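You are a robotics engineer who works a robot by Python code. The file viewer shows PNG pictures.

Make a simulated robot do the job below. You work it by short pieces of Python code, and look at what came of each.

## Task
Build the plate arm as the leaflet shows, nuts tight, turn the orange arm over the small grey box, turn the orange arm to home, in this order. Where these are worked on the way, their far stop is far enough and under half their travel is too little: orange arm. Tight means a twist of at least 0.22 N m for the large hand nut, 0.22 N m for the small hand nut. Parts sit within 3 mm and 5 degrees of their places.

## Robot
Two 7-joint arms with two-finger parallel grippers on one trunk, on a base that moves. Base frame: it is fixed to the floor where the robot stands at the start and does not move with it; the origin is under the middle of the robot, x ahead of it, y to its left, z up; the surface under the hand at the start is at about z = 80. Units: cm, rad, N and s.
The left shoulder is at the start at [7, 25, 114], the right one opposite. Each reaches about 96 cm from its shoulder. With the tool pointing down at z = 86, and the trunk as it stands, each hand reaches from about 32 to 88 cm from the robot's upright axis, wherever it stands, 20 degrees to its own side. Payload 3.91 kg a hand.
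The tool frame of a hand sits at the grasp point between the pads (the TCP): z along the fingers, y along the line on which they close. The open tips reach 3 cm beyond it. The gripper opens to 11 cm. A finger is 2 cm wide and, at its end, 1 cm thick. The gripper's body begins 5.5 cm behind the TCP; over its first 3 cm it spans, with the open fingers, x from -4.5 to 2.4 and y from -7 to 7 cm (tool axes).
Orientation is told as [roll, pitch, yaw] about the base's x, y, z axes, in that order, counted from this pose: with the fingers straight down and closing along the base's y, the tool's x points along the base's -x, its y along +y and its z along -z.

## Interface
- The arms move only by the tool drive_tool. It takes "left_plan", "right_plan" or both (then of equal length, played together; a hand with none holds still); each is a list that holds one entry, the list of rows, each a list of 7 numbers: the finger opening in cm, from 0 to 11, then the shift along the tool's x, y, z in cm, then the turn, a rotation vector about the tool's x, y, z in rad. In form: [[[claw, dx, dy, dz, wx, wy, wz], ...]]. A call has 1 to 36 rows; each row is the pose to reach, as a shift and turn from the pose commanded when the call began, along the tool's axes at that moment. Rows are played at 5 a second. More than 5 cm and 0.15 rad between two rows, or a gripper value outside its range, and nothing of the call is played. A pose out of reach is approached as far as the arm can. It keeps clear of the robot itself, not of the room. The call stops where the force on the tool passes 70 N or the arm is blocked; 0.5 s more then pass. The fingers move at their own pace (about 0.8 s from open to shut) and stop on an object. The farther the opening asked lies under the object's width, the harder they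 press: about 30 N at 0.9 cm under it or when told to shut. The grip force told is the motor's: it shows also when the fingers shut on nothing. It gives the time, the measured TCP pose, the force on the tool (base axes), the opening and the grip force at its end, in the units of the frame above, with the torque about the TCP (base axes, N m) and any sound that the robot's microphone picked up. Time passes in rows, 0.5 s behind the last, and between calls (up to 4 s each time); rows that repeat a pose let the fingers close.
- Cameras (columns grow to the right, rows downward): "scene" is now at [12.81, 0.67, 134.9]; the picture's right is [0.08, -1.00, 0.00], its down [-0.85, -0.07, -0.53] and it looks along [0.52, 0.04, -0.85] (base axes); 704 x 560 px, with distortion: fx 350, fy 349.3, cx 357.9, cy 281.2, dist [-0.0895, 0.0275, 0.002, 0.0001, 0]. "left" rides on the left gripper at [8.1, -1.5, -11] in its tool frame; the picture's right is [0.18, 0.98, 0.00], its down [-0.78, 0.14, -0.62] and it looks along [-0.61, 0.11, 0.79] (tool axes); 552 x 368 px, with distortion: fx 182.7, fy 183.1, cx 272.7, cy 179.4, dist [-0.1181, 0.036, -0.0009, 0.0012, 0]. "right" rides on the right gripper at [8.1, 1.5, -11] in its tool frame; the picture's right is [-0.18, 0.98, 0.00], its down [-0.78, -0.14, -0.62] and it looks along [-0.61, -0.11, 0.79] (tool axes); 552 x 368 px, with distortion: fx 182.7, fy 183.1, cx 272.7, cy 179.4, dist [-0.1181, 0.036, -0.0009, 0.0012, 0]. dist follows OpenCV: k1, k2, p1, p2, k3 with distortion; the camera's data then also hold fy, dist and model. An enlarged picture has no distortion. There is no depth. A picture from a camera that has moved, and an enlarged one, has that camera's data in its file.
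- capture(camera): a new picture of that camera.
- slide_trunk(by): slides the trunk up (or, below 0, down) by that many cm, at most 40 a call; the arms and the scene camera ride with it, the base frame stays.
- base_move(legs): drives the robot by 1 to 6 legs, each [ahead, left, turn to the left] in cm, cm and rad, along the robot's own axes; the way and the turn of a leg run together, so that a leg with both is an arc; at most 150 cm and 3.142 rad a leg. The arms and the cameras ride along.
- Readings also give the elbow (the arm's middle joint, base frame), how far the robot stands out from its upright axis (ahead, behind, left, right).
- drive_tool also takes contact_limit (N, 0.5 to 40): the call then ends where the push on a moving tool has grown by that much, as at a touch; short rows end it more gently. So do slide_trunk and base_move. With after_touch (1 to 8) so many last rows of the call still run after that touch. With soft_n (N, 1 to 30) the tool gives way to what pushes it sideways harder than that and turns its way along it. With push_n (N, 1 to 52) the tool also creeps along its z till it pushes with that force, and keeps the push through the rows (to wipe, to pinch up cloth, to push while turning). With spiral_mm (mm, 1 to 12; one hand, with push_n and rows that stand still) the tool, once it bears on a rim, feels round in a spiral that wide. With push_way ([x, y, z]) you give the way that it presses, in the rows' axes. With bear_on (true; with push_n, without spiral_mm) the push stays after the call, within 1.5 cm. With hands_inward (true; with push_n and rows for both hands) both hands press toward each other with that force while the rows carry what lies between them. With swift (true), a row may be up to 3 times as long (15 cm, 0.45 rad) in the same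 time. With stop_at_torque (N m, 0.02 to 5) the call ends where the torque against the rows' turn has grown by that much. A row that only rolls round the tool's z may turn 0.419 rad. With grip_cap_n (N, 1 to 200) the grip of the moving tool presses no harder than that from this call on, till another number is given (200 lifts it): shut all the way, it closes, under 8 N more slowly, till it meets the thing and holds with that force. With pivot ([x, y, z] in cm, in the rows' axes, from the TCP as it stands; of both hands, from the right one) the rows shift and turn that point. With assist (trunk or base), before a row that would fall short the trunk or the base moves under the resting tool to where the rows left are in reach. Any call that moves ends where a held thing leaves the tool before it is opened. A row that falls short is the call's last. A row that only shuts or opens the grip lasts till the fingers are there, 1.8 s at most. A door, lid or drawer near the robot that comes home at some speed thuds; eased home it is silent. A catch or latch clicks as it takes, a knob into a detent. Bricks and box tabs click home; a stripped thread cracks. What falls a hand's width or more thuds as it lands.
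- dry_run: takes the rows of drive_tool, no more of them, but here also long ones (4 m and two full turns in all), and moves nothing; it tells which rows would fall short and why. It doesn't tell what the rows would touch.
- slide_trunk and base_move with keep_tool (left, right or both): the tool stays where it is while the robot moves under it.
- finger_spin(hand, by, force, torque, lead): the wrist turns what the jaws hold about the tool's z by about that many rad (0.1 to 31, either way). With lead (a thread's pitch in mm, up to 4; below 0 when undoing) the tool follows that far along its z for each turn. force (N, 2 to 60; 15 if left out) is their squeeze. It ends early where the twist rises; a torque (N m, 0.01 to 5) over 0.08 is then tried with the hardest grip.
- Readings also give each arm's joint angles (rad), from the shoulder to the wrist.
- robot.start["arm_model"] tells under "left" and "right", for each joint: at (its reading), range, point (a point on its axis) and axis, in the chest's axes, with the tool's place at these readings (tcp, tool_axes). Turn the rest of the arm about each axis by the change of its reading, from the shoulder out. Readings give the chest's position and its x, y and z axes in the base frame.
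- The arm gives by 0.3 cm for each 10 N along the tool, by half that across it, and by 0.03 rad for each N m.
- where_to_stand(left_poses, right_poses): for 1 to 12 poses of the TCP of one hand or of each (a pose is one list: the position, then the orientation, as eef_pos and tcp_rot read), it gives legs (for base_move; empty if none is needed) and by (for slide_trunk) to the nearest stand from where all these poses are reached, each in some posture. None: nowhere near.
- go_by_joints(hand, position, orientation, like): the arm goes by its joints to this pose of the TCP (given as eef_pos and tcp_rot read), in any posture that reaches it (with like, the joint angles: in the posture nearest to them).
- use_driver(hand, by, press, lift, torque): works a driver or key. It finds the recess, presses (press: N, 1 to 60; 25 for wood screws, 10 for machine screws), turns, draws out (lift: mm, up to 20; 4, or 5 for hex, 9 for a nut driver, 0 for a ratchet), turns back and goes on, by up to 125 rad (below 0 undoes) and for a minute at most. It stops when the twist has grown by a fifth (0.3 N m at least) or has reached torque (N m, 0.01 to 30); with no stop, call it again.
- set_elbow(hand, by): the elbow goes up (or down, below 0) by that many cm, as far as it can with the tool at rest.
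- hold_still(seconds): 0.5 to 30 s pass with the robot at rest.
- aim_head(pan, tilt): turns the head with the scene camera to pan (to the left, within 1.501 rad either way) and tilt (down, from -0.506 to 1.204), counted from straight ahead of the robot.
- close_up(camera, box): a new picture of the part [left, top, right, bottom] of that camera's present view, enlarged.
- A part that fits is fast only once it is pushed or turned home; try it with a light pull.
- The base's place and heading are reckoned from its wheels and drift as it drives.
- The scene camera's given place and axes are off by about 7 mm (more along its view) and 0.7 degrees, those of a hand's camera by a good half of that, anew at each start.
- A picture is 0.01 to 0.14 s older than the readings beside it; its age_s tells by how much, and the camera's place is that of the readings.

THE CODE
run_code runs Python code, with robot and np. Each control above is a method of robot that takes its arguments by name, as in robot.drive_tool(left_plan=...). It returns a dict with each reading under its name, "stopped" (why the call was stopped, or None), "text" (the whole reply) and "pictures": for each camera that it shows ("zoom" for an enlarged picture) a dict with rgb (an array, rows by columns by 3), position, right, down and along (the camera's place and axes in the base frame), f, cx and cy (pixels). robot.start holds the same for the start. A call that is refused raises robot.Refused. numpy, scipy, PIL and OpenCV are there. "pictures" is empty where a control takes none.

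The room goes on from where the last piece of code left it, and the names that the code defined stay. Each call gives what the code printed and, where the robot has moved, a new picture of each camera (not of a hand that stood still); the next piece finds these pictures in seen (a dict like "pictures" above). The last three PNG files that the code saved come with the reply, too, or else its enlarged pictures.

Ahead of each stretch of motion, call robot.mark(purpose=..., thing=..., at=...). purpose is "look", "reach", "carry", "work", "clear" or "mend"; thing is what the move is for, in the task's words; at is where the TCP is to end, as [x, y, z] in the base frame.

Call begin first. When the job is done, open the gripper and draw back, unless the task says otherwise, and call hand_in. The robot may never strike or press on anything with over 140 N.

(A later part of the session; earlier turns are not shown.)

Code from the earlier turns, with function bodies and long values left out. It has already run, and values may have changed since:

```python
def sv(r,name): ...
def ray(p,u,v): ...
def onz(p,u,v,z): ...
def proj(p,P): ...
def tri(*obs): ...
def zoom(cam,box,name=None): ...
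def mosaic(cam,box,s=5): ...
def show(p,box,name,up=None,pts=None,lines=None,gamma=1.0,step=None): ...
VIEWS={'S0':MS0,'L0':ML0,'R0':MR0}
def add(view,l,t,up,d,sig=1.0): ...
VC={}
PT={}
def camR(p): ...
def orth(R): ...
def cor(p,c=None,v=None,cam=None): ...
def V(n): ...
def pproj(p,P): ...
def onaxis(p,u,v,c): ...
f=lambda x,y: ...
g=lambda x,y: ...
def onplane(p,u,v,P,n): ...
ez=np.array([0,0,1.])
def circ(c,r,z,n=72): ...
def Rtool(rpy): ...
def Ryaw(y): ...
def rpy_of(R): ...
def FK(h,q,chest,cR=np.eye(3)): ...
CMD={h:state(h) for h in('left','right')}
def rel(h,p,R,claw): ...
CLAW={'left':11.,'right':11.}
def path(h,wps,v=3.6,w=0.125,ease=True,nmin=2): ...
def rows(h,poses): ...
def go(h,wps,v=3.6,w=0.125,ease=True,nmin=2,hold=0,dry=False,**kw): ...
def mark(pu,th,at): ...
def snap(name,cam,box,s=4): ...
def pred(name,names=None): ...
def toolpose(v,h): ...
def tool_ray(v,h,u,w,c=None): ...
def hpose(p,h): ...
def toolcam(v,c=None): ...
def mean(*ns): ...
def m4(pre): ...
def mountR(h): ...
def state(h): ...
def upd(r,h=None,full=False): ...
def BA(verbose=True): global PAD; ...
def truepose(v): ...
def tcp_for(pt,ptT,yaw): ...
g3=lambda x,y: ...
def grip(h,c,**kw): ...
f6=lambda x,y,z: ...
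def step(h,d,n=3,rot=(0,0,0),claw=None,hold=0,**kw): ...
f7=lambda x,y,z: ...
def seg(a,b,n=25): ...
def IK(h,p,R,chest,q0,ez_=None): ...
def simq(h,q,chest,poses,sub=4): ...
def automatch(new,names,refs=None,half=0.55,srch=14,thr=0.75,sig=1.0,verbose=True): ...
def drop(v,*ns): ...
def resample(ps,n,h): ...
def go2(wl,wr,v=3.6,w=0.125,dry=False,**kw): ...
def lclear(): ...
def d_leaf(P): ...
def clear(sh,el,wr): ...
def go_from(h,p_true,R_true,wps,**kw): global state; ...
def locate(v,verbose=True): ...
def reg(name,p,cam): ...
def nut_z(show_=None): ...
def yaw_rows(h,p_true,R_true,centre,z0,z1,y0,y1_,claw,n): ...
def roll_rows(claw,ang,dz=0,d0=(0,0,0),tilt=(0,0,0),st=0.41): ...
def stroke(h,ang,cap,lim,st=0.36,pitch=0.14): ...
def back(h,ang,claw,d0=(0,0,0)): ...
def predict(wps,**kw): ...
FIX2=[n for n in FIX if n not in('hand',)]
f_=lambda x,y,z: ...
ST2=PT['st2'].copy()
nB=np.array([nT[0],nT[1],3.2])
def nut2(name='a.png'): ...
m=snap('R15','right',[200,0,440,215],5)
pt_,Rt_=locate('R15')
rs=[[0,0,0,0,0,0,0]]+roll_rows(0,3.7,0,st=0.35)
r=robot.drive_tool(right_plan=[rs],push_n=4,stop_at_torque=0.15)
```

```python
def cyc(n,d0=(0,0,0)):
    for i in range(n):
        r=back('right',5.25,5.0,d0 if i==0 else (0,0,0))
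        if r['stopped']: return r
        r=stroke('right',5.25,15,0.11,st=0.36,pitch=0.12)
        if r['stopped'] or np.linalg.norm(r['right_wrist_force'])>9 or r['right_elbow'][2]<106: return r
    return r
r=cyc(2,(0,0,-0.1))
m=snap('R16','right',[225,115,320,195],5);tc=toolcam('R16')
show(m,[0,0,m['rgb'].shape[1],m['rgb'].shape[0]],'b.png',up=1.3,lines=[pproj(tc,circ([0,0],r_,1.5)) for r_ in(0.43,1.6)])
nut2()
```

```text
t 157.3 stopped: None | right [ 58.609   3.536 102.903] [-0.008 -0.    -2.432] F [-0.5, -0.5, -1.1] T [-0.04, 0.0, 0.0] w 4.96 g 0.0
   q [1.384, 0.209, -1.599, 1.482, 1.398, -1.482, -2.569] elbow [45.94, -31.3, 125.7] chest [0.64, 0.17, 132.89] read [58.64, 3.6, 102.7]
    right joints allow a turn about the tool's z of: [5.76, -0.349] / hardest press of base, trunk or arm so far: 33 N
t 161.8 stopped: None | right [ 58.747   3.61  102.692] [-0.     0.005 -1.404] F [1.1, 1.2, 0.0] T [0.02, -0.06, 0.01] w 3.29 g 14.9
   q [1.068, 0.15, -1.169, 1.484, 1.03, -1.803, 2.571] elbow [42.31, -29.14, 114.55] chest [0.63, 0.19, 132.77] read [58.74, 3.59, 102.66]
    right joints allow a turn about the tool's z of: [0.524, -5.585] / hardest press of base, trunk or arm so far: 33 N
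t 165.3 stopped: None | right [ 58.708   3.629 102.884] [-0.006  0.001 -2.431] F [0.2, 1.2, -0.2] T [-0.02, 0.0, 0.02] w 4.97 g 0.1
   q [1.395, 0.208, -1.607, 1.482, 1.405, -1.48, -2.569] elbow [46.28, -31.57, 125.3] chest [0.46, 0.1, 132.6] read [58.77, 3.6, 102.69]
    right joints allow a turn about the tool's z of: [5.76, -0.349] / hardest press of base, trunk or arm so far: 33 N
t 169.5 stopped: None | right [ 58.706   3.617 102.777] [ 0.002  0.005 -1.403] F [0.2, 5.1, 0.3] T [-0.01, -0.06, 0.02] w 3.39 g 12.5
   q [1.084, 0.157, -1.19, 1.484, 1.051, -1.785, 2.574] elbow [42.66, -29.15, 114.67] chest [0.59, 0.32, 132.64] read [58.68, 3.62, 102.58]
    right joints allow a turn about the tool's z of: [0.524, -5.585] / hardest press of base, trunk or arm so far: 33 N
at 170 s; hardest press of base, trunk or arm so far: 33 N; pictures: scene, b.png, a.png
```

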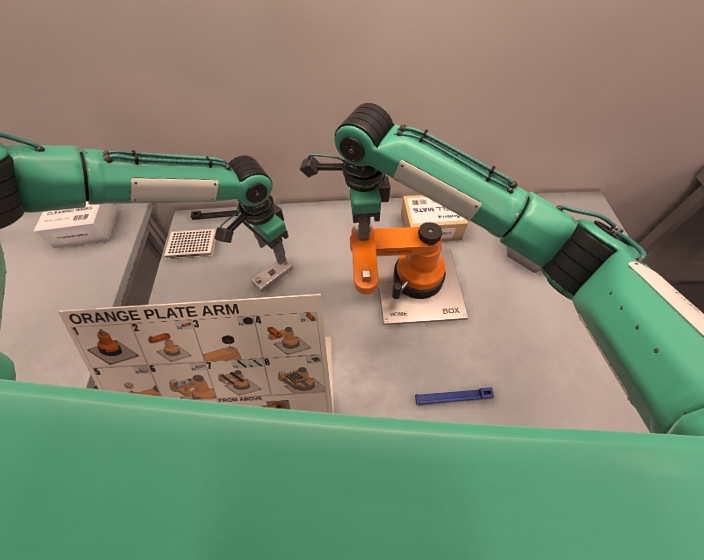

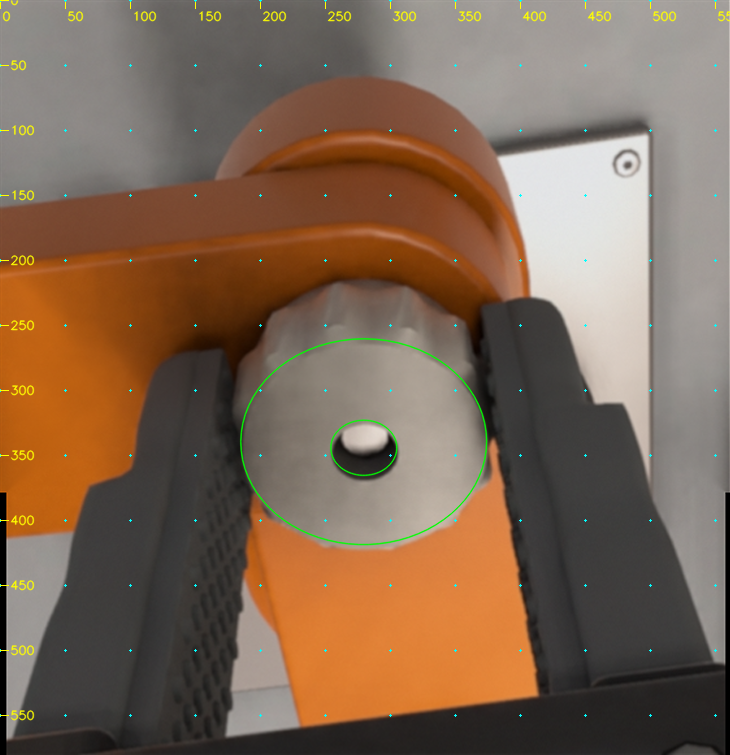

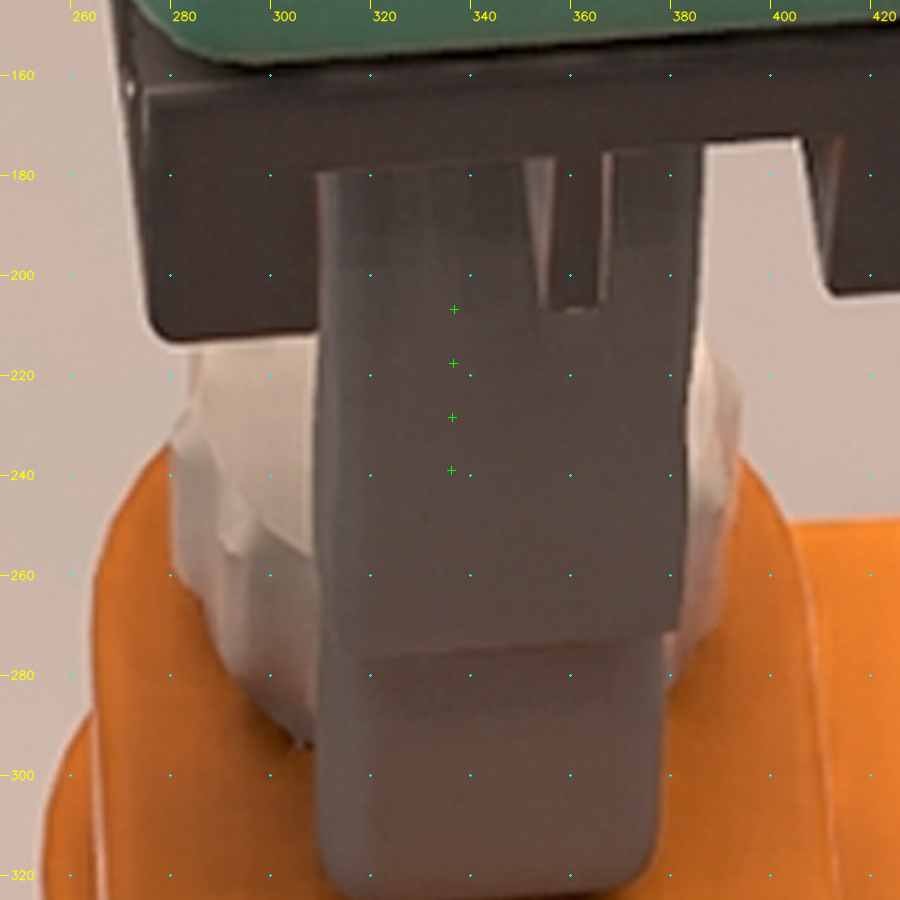

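```python
r=cyc(3,(0.05,0,0))
m=snap('R16','right',[225,115,320,195],5);tc=toolcam('R16')
show(m,[0,0,m['rgb'].shape[1],m['rgb'].shape[0]],'b.png',up=1.3,lines=[pproj(tc,circ([0,0],r_,1.5)) for r_ in(0.43,1.6)])
nut2()
```

```text
t 173.8 stopped: None | right [ 58.644   3.567 102.823] [-0.006 -0.002 -2.434] F [-0.1, -0.5, -0.7] T [0.03, -0.01, -0.01] w 5.01 g 0.0
   q [1.401, 0.209, -1.618, 1.484, 1.415, -1.473, -2.567] elbow [46.01, -31.63, 125.69] chest [0.52, 0.07, 132.56] read [58.68, 3.54, 102.64]
    right joints allow a turn about the tool's z of: [5.76, -0.349] / hardest press of base, trunk or arm so far: 33 N
t 178.2 stopped: None | right [ 58.629   3.398 102.581] [ 0.001  0.003 -1.401] F [1.8, -0.3, 0.3] T [-0.16, -0.06, 0.07] w 3.4 g 13.9
   q [1.087, 0.161, -1.201, 1.485, 1.054, -1.78, 2.578] elbow [42.79, -29.46, 115.11] chest [0.7, 0.1, 132.7] read [58.65, 3.46, 102.51]
    right joints allow a turn about the tool's z of: [0.524, -5.585] / hardest press of base, trunk or arm so far: 33 N
t 182.2 stopped: None | right [ 58.619   3.6   102.63 ] [-0.009  0.003 -2.435] F [1.5, 0.1, -0.5] T [0.0, 0.03, -0.03] w 4.97 g 0.1
   q [1.391, 0.209, -1.613, 1.484, 1.405, -1.47, -2.564] elbow [46.11, -31.51, 125.46] chest [0.58, 0.2, 132.76] read [58.54, 3.67, 102.6]
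    right joints allow a turn about the tool's z of: [5.76, -0.349] / hardest press of base, trunk or arm so far: 33 N
t 186.4 stopped: None | right [ 58.594   3.633 102.62 ] [ 0.001  0.005 -1.409] F [1.6, -1.8, 0.2] T [0.02, -0.11, 0.04] w 3.26 g 14.1
   q [1.093, 0.161, -1.204, 1.485, 1.061, -1.777, 2.587] elbow [42.48, -29.71, 114.94] chest [0.61, 0.02, 132.56] read [58.62, 3.56, 102.31]
    right joints allow a turn about the tool's z of: [0.524, -5.585] / hardest press of base, trunk or arm so far: 33 N
t 189.9 stopped: None | right [ 58.604   3.75  102.6  ] [-0.005 -0.003 -2.432] F [0.2, -0.3, -0.1] T [0.01, 0.03, 0.01] w 5.0 g 0.0
   q [1.405, 0.204, -1.627, 1.478, 1.419, -1.464, -2.564] elbow [46.02, -31.01, 126.18] chest [0.6, 0.06, 132.51] read [58.65, 3.86, 102.49]
    right joints allow a turn about the tool's z of: [5.76, -0.349] / hardest press of base, trunk or arm so far: 33 N
t 192.0 stopped: stopped in row 4 (right hand): the torque grew by the amount asked; the commanded pose is now the measured one | right [ 58.621   3.554 102.459] [ 0.001  0.001 -2.919] F [1.3, -2.3, 0.0] T [-0.02, -0.04, -0.12] w 3.42 g 13.9
   q [1.381, 0.208, -1.599, 1.482, 1.388, -1.487, -2.079] elbow [45.64, -31.29, 125.2] chest [0.59, 0.14, 132.72] read [58.75, 3.63, 102.33]
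    right joints allow a turn about the tool's z of: [5.411, -0.873] / hardest press of base, trunk or arm so far: 33 N / stopped in row 4 (right hand): the torque grew by the amount asked; the commanded pose is now the measured one
at 192 s; hardest press of base, trunk or arm so far: 33 N; pictures: scene, right, b.png, a.png
```

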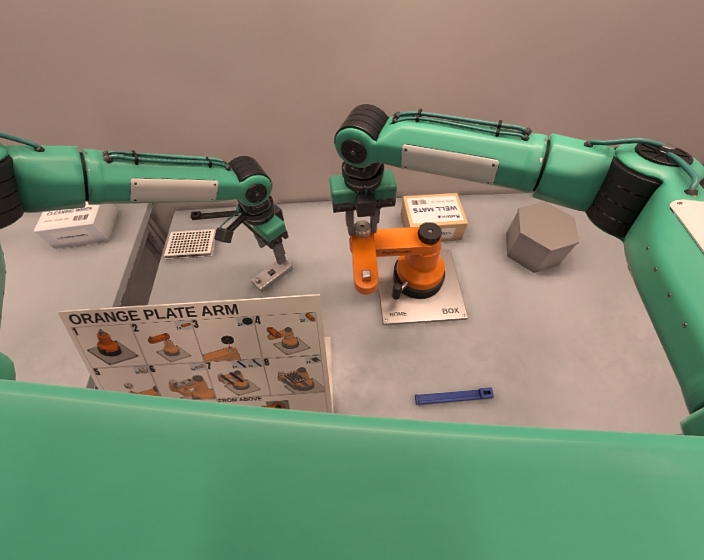

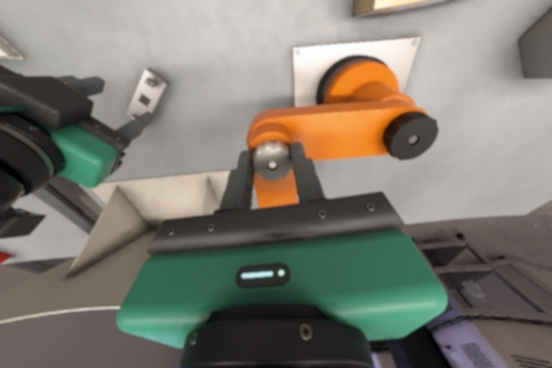

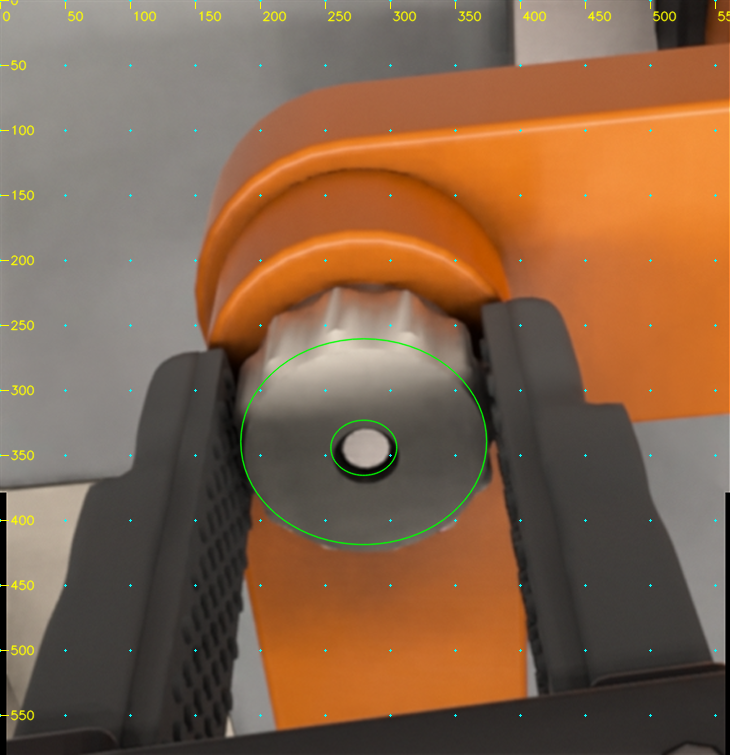

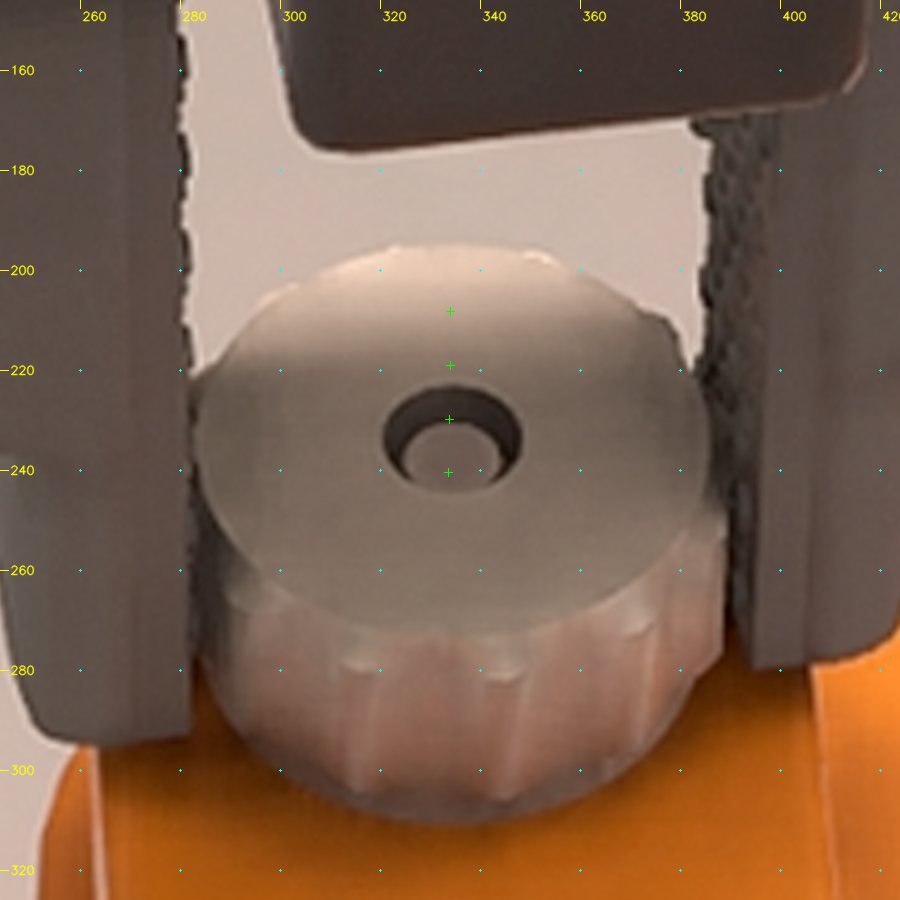

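```python
rs=[[0,0,0,0,0,0,0.01]]+[[0,0,0,0,0,0,0.01+0.02*(i+1)] for i in range(5)]
r=robot.drive_tool(right_plan=[rs],grip_cap_n=200,stop_at_torque=0.5);upd(r,'right')
for k in range(4):
    tz=r['right_wrist_torque'][2]
    if tz>=0.3 or r['stopped']: break
    a=float(np.clip((0.33-tz)/0.9,0.05,0.16))
    r=step('right',[0,0,0],n=max(3,int(a/0.025)),rot=(0,0,a),stop_at_torque=0.45-max(tz,0))
nut2()
```

```text
t 193.5 stopped: None | right [ 58.793   3.581 102.456] [ 0.001  0.002 -3.026] F [2.2, -2.5, 0.7] T [0.03, -0.03, 0.22] w 3.36 g 29.4
   q [1.375, 0.206, -1.592, 1.48, 1.381, -1.492, -1.976] elbow [45.78, -31.14, 124.82] chest [0.63, 0.12, 132.71] read [58.82, 3.67, 102.36]
    right joints allow a turn about the tool's z of: [5.236, -1.047] / hardest press of base, trunk or arm so far: 33 N
t 194.6 stopped: None | right [ 58.749   3.582 102.594] [0.    0.002 3.137] F [5.3, -5.4, 0.4] T [0.03, -0.02, 0.28] w 3.36 g 28.9
   q [1.368, 0.208, -1.583, 1.484, 1.372, -1.499, -1.854] elbow [45.91, -31.09, 124.87] chest [0.69, 0.17, 132.76] read [58.64, 3.55, 102.35]
    right joints allow a turn about the tool's z of: [5.061, -1.047] / hardest press of base, trunk or arm so far: 33 N
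t 195.5 stopped: None | right [ 58.689   3.498 102.454] [-0.001  0.002  3.085] F [1.0, -2.8, -0.3] T [0.02, -0.01, 0.28] w 3.36 g 29.1
   q [1.365, 0.208, -1.578, 1.482, 1.37, -1.501, -1.806] elbow [45.84, -31.37, 124.39] chest [0.6, 0.06, 132.66] read [58.68, 3.55, 102.35]
    right joints allow a turn about the tool's z of: [5.061, -1.222] / hardest press of base, trunk or arm so far: 33 N
t 196.4 stopped: None | right [ 58.934   3.589 102.54 ] [-0.002  0.003  3.024] F [0.5, -0.8, -2.2] T [-0.03, -0.06, 0.28] w 3.36 g 29.0
   q [1.37, 0.209, -1.587, 1.48, 1.375, -1.491, -1.747] elbow [45.62, -31.33, 125.04] chest [0.71, 0.12, 132.76] read [58.72, 3.54, 102.37]
    right joints allow a turn about the tool's z of: [5.061, -1.222] / hardest press of base, trunk or arm so far: 33 N
t 197.4 stopped: None | right [ 58.883   3.534 102.578] [-0.003  0.002  2.971] F [2.4, -1.6, 0.3] T [0.03, -0.06, 0.28] w 3.36 g 29.3
   q [1.367, 0.208, -1.583, 1.48, 1.372, -1.494, -1.691] elbow [45.65, -31.25, 124.61] chest [0.73, 0.07, 132.76] read [58.75, 3.54, 102.36]
    right joints allow a turn about the tool's z of: [4.887, -1.222] / hardest press of base, trunk or arm so far: 33 N
at 197 s; hardest press of base, trunk or arm so far: 33 N; pictures: scene, right, a.png
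```

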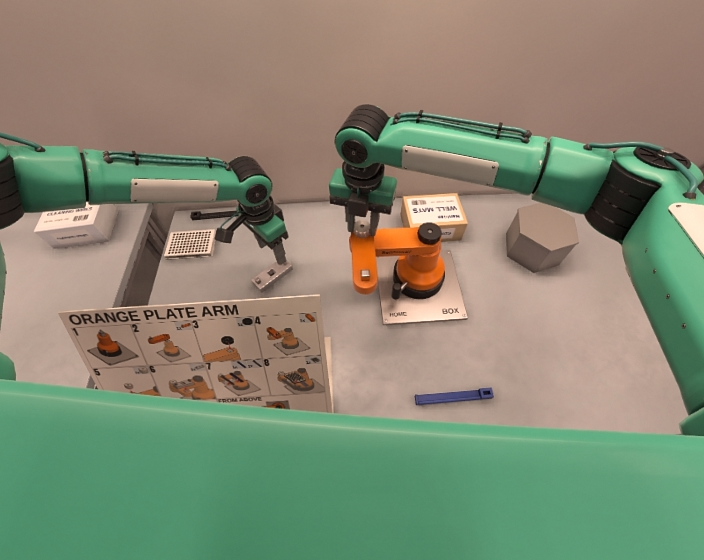

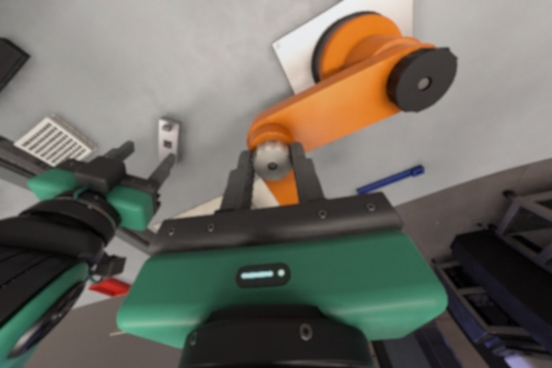

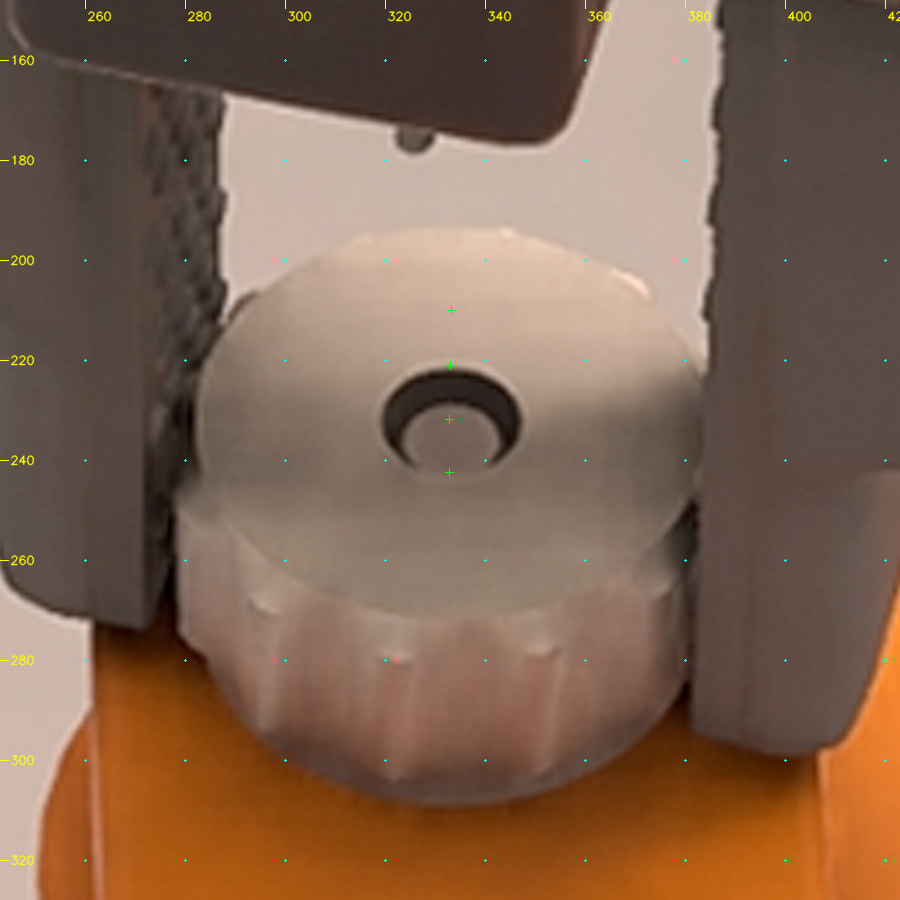

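```python
r=step('right',[0,0,0],n=6,rot=(0,0,0.2),stop_at_torque=0.15)
print(r['text'].split('head pan')[-1]);nut2()
```

```text
t 198.9 stopped: None | right [ 58.75    3.545 102.572] [ 0.004 -0.001  2.772] F [2.7, -2.8, -0.3] T [0.0, -0.05, 0.35] w 3.37 g 28.9
   q [1.356, 0.204, -1.569, 1.475, 1.363, -1.511, -1.496] elbow [45.6, -31.04, 124.09] chest [0.64, -0.01, 132.84] read [58.69, 3.56, 102.37]
    right joints allow a turn about the tool's z of: [4.712, -1.396] / hardest press of base, trunk or arm so far: 33 N
, tilt: [0.084, 1.014]
hardest press of base, trunk or arm so far: 33 N
at 199 s; hardest press of base, trunk or arm so far: 33 N; pictures: scene, right, a.png
```

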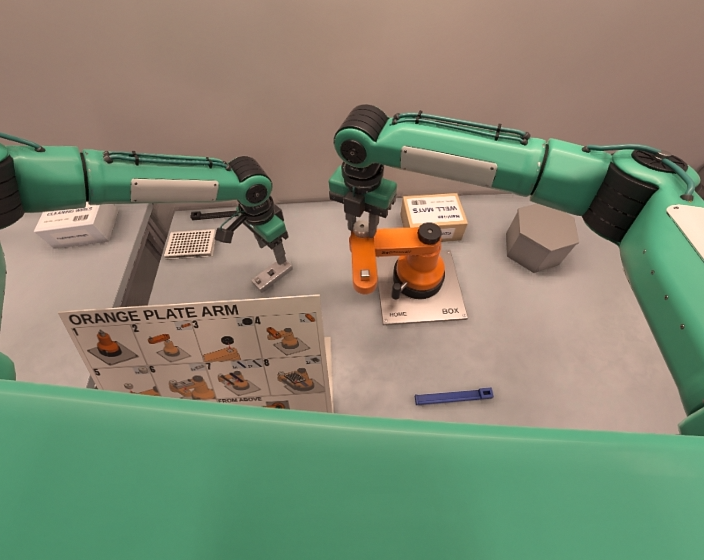

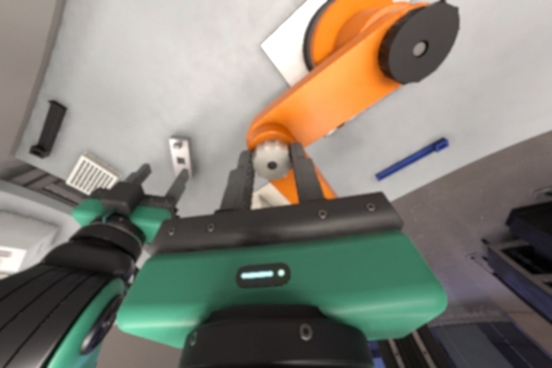

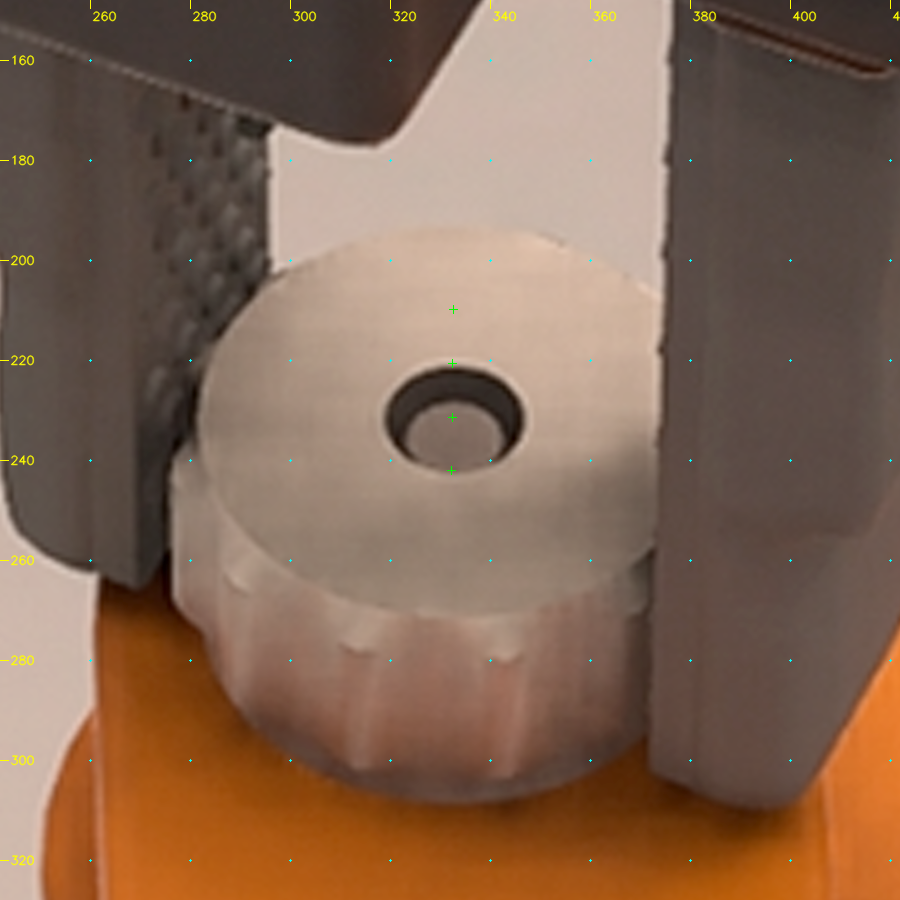

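```python
p0=CMD['right'][0]
mark('clear','small hand nut',p0+[0,0,3])
r=grip('right',5.2)
ST=PT['stud'].copy();GB=np.array([ST[0],ST[1],100.25])
mark('reach','large hand nut',GB)
r=go('right',[(p0+[0,-0.3,2.8],2.75,5.8),([59.6,-3.5,105.8],2.55,6.8),(GB+[0,0.3,3.2],2.33,7),(GB,2.3,6.8)],v=2.6)
m=snap('R17','right',[200,0,400,200],5);tc=toolcam('R17');zt=CMD['right'][0][2]-98.5
show(m,[200,550,800,1100],'b.png',up=1.6,gamma=0.6,lines=[pproj(tc,circ([0,0],r_,zt)) for r_ in(0.53,2.3)]);print(zt)
```

```text
t 199.7 stopped: None | right [ 58.749   3.806 102.443] [ 0.002 -0.002  2.763] F [0.3, -1.2, 0.1] T [-0.02, 0.0, 0.01] w 5.14 g 0.0
   q [1.354, 0.204, -1.566, 1.475, 1.363, -1.51, -1.487] elbow [45.35, -31.12, 124.28] chest [0.54, 0.17, 132.73] read [58.73, 3.73, 102.38]
    left_mean force: [-0.07, -0.34, -0.22] / right_mean force: [0.19, -0.67, -0.53] / right joints allow a turn about the tool's z of: [4.712, -1.396] / hardest press of base, trunk or arm so far: 33 N
t 202.0 stopped: None | right [ 60.476 -10.546 100.313] [-0.002 -0.     2.299] F [-0.4, 0.0, 0.2] T [0.01, -0.01, 0.01] w 6.79 g 0.1
   q [1.307, 0.503, -1.546, 1.6, 1.332, -1.47, -1.194] elbow [41.71, -42.35, 123.22] chest [0.65, 0.07, 132.59] read [60.48, -10.37, 100.09]
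    right joints allow a turn about the tool's z of: [4.538, -1.745] / hardest press of base, trunk or arm so far: 33 N
1.8131588228684876
at 202 s; hardest press of base, trunk or arm so far: 33 N; pictures: scene, right, b.png
```

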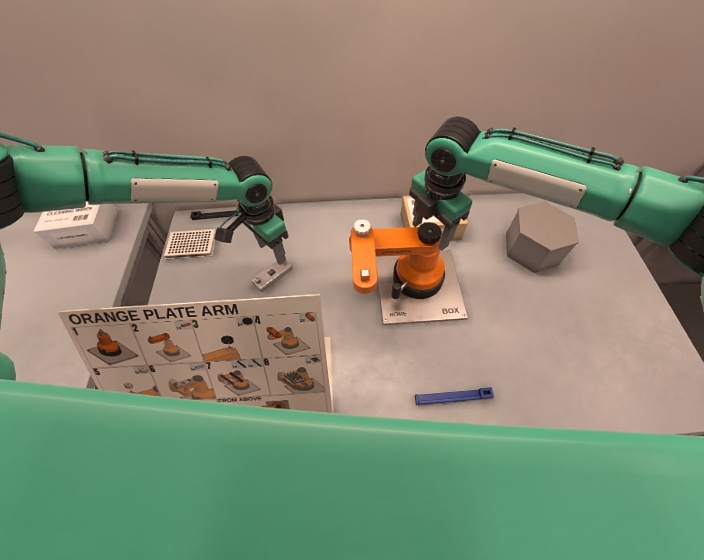

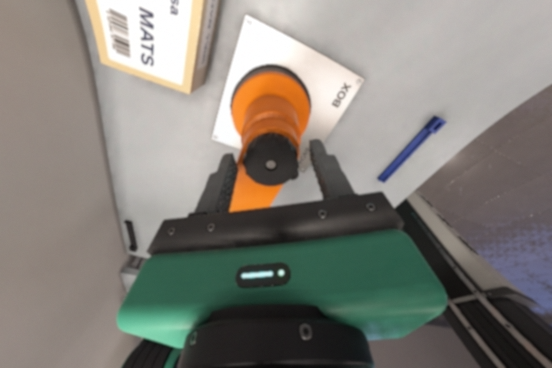

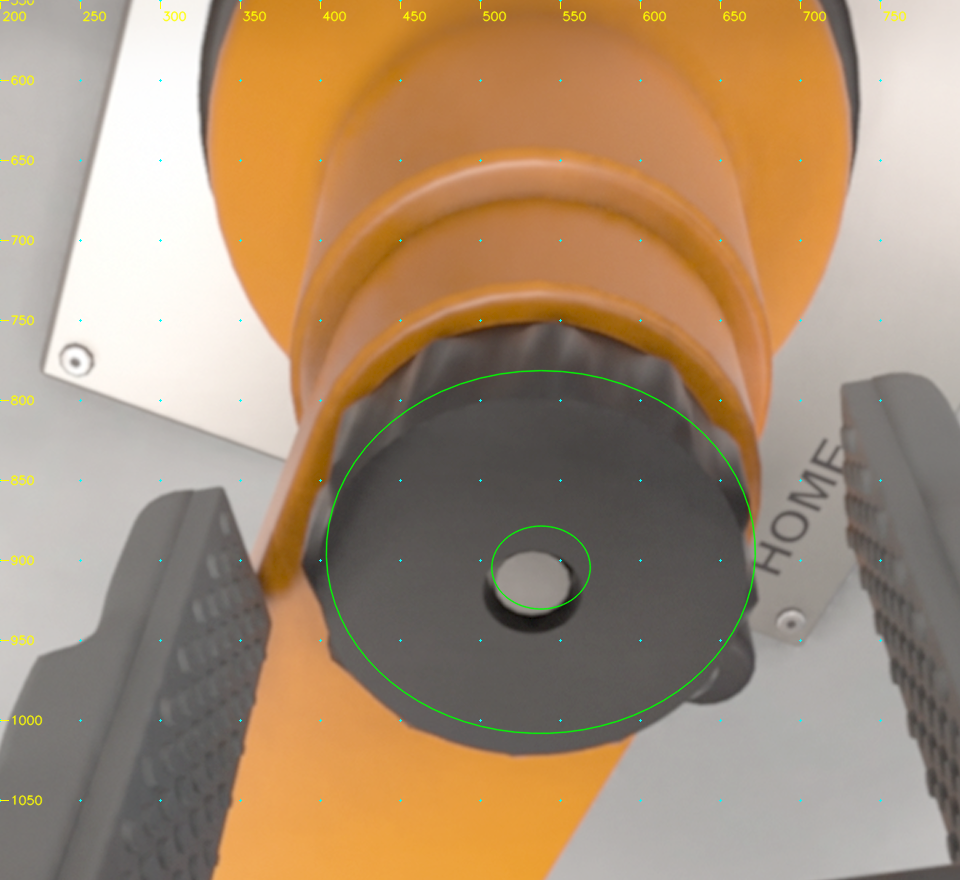

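```python
c=onz(tc,200+532/1.6,550+592/1.6,1.72);print(c)
mark('work','large hand nut',GB)
x,y=float(c[0]),float(c[1])
r=robot.drive_tool(right_plan=[[[5.9,x,y,0.05,0,0,0],[5.4,x,y,0.05,0,0,0],[0,x,y,0.05,0,0,0]]]);CLAW['right']=0;upd(r,'right')
r=step('right',[0,0,0],n=7,rot=(0,0,0.22),stop_at_torque=0.45+max(0,-r['right_wrist_torque'][2]))
print(r['text'].split('head pan')[-1])
zoom('right',[220,110,330,200],'a.png')
```

```text
[-0.229 -0.135  1.72 ]
t 203.2 stopped: None | right [ 60.545 -10.236 100.309] [0.001 0.001 2.299] F [-1.7, -2.2, -0.1] T [0.38, 0.02, -0.01] w 4.59 g 29.7
   q [1.307, 0.496, -1.546, 1.599, 1.332, -1.477, -1.189] elbow [41.66, -42.27, 123.45] chest [0.64, 0.05, 132.59] read [60.47, -10.17, 100.13]
    left_mean force: [-0.22, -0.31, 0.18] / right_mean force: [-0.7, -0.69, 0.01] / right joints allow a turn about the tool's z of: [4.538, -1.745] / hardest press of base, trunk or arm so far: 33 N
t 206.5 stopped: None | right [ 60.442 -10.13  100.202] [0.003 0.002 2.093] F [3.5, 1.5, -0.1] T [-0.23, 0.15, 0.42] w 4.59 g 29.7
   q [1.293, 0.497, -1.527, 1.6, 1.319, -1.489, -0.984] elbow [41.9, -42.24, 122.92] chest [0.64, 0.0, 132.74] read [60.48, -10.16, 100.13]
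    right joints allow a turn about the tool's z of: [4.189, -1.92] / hardest press of base, trunk or arm so far: 33 N
, tilt: [0.084, 1.014]
hardest press of base, trunk or arm so far: 33 N
at 206 s; hardest press of base, trunk or arm so far: 33 N; pictures: scene, right, a.png
```

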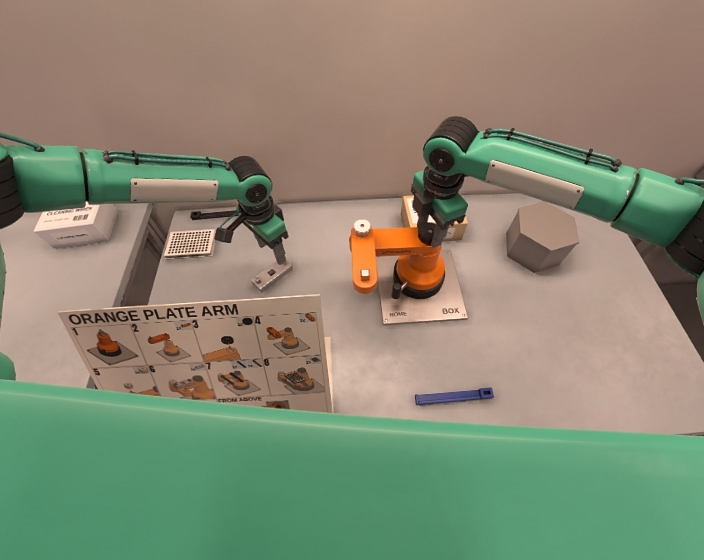

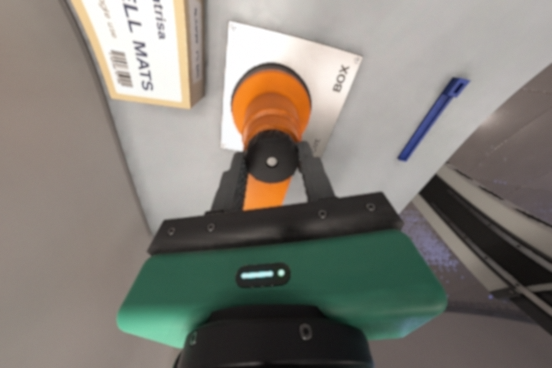

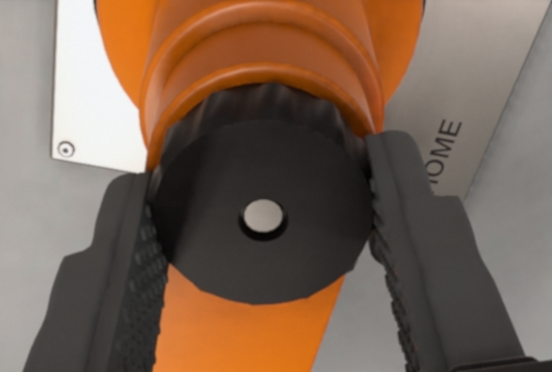

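```python
p0=CMD['right'][0]
BH=m4('Bh');d=mean('BtF','BtN')-BH;aB=np.arctan2(d[1],d[0]);dB=np.array([np.cos(aB),np.sin(aB),0]);print(BH,np.degrees(aB),np.linalg.norm(d))
GBl=BH+0.7*dB;GBl[2]=83.25
mark('clear','large hand nut',GBl+[0,0,8])
r=grip('right',6.4)
r=go('right',[(p0+[0,0,3.5],2.09,6.4),([53,-15,105],2.0,5.5),([39,-22,98],1.8,4.6),(GBl+[0,0,7.5],aB,4.2)])
m=snap('L15','left',[20,0,552,200],4)
automatch('L15',FIX2,srch=14)
drop('L15','ShFL','ShFR','ShNL','ShNR','Sp')
pt_,Rt_=locate('L15');print(pt_,rpy_of(Rt_))
m=snap('L15z','left',[235,40,330,170],6)
show(m,[0,0,m['rgb'].shape[1],m['rgb'].shape[0]],'a.png',up=1.1,gamma=1.5)
mm=VIEWS['L15'];show(mm,[0,0,mm['rgb'].shape[1],mm['rgb'].shape[0]],'b.png',up=0.55,pts=list(pred('L15',FIX2).values()))
```

```text
[ 33.016 -24.146  81.522] 98.48436136592599 14.533414641118647
t 207.2 stopped: None | right [ 60.481 -10.302 100.322] [0.003 0.002 2.075] F [-0.1, -0.1, 0.7] T [0.0, -0.04, -0.02] w 6.36 g 0.2
   q [1.293, 0.497, -1.525, 1.6, 1.321, -1.491, -0.967] elbow [42.09, -42.33, 122.88] chest [0.57, 0.11, 132.6] read [60.48, -10.28, 100.13]
    left_mean force: [0.18, -0.11, 0.04] / right_mean force: [0.6, 0.17, -0.33] / right joints allow a turn about the tool's z of: [4.189, -1.92] / hardest press of base, trunk or arm so far: 33 N
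t 211.4 stopped: None | right [ 33.097 -23.356  90.458] [-0.003 -0.007  1.72 ] F [1.2, 0.0, 1.3] T [0.01, 0.03, 0.01] w 4.25 g 0.2
   q [0.958, 1.031, -1.707, 2.32, 0.867, -1.321, -0.323] elbow [25.15, -58.37, 119.54] chest [0.58, -0.17, 132.58] read [33.04, -23.31, 90.4]
    right joints allow a turn about the tool's z of: [4.189, -2.967] / hardest press of base, trunk or arm so far: 33 N
wFR S0 0.98 [1.6 4.3]; wNR S10 0.98 [1.1 5.8]; WcFR S0 0.99 [0.4 4.3]; WcNR S10 0.97 [0.5 4.8]; Ph1 L0 0.80 [3.7 3.3]; Ph2 L0 0.99 [1.5 2.6]; Ph3 L0 0.95 [1.9 0.3]; Ph4 L0 0.94 [0.9 2.3]; Pc1 L1 0.93 [2.9 3.2]; Pc2 L0 0.99 [1.7 0.8]; Pc3 L0 0.98 [1.9 2.2]; Pc4 L1 0.99 [2.7 4.5]; KFR S0 0.94 [-1.   5.2]; KNR S0 0.98 [1.7 6.8]; Kh S0 0.97 [3.3 4.3]; 
L15 res [-0.6  0.4 -0.1 -0.4  0.6  0.1  0.6  0.4 -1.4 -0.9  0.6 -0.5 -0.1  1.9  1.1  0.3  0.1  0.4  0.2  0.6 -0.5 -0.5 -0.4 -0.8  2.3 -0.1 -0.3 -1.8 -1.8  1. ] corr [ 0.006 -0.014 -0.059] [ 0.06  -0.106 -0.204]
[60.171 24.597 90.954] [-0.014  0.006 -0.701]
at 211 s; hardest press of base, trunk or arm so far: 33 N; pictures: scene, right, a.png, b.png
```

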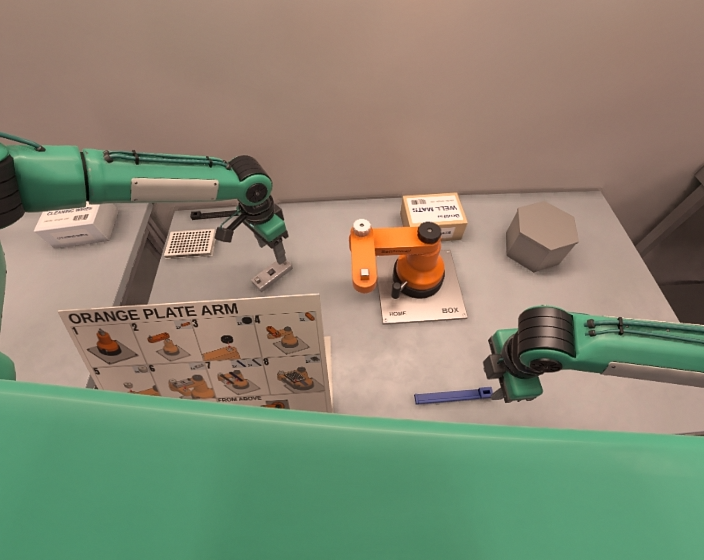

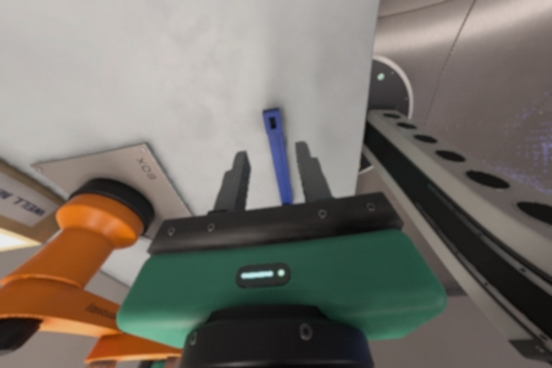

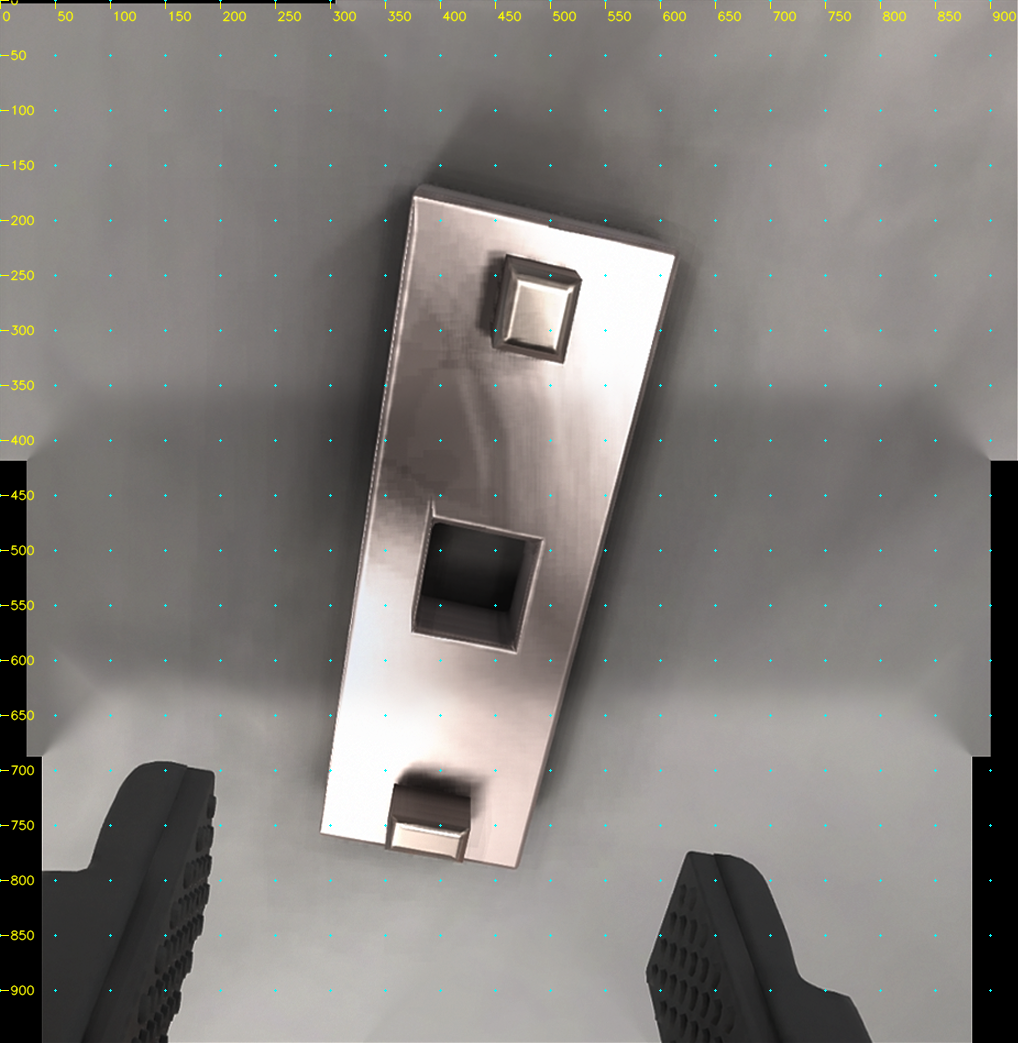

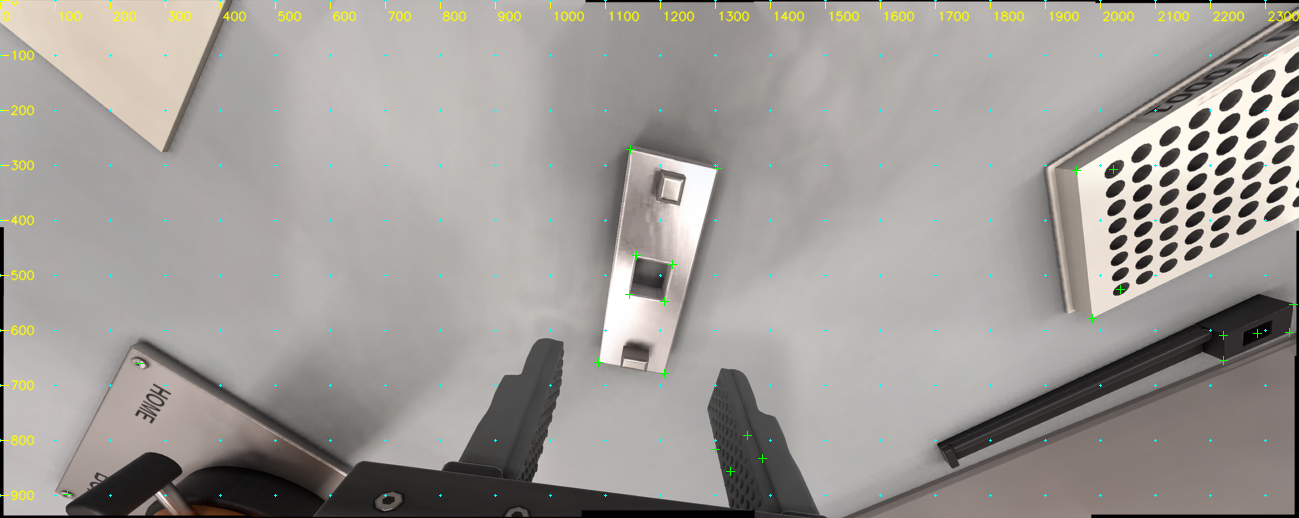

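```python
VC['L15z']=VC['L15'];Lz=V('L15z');PH=mean('Ph1','Ph2','Ph3','Ph4');f_=lambda x,y,dz=0:onz(Lz,x/1.1,y/1.1,PH[2]+dz)
cs=np.array([f_(*q) for q in[(415,196),(676,256),(517,869),(320,833)]]);d=cs[0]+cs[1]-cs[2]-cs[3];aP=np.arctan2(d[1],d[0]);dP=np.array([np.cos(aP),np.sin(aP),0]);nP=np.cross(ez,dP)
hs=np.array([f_(*q) for q in[(432,516),(545,538),(518,653),(411,632)]]);PH=hs.mean(0)
loc=lambda q:np.array([(q-PH)@dP,(q-PH)@nP])
print(PH,np.degrees(aP));print([loc(q) for q in cs],[loc(q) for q in hs])
for dz in(1.1,1.3):
    print(dz,'square',loc(f_(538,319,dz)),[loc(f_(*q,dz-.15)) for q in[(582,277),(563,364),(492,348)]],'slot',loc(f_(427,843,dz)),[loc(f_(*q,dz-.15)) for q in[(390,819),(469,833)]])
print('slot base',loc(f_(394,785)),loc(f_(471,797)),'square base',loc(f_(507,255)),loc(f_(577,270)))
GP=PH-2.0*dP;GP[2]=83.3;yP=aP-np.pi
mark('reach','grey crossbar',GP)
r=go_from('left',pt_,Rt_,[(GP,yP,5.4)],v=2.5);print('clear',lclear())
r=grip('left',0)
m=snap('L16','left',[215,0,345,200],6);tc=toolcam('L16')
show(m,[0,0,m['rgb'].shape[1],m['rgb'].shape[0]],'a.png',up=0.8,gamma=1.3)
```

```text
[58.766 25.88  81.719] 139.28024017108874
[array([4.912, 1.893]), array([ 4.928, -1.798]), array([-4.946, -1.83 ]), array([-4.928,  1.925])] [array([0.921, 0.908]), array([ 0.943, -0.912]), array([-0.931, -0.911]), array([-0.933,  0.915])]
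1.1 square [ 3.944 -0.01 ] [array([ 4.511, -0.484]), array([ 3.47 , -0.491]), array([3.471, 0.522])] slot [-4.157  0.02 ] [array([-3.902,  0.731]), array([-3.896, -0.683])]
1.3 square [3.965 0.006] [array([ 4.526, -0.464]), array([ 3.495, -0.471]), array([3.497, 0.531])] slot [-4.05   0.035] [array([-3.799,  0.738]), array([-3.794, -0.661])]
slot base [-3.707  0.736] [-3.665 -0.675] square base [4.493 0.514] [ 4.507 -0.488]
t 213.1 stopped: None | left [60.253 24.678 83.225] [ 0.001 -0.005 -0.709] F [-0.1, 0.1, 0.0] T [-0.02, 0.0, 0.03] w 5.45 g 0.1
   q [1.333, 0.628, -2.023, 1.431, 1.426, -0.956, 0.187] elbow [39.14, 47.17, 124.15] chest [0.47, -0.04, 132.51] read [60.29, 24.64, 83.29]
    left joints allow a turn about the tool's z of: [3.142, -2.793] / hardest press of base, trunk or arm so far: 33 N
clear 10.4
t 214.1 stopped: None | left [60.254 24.698 83.233] [-0.    -0.004 -0.709] F [-0.1, 1.0, 0.4] T [0.01, -0.02, 0.03] w 3.7 g 29.9
   q [1.333, 0.628, -2.021, 1.431, 1.428, -0.958, 0.185] elbow [39.22, 47.14, 123.8] chest [0.47, -0.03, 132.51] read [60.29, 24.66, 83.3]
    left_mean force: [0.05, 0.22, -0.07] / right_mean force: [-0.05, -0.09, -0.11] / left joints allow a turn about the tool's z of: [3.142, -2.793] / hardest press of base, trunk or arm so far: 33 N
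at 214 s; hardest press of base, trunk or arm so far: 33 N; pictures: scene, left, a.png
```

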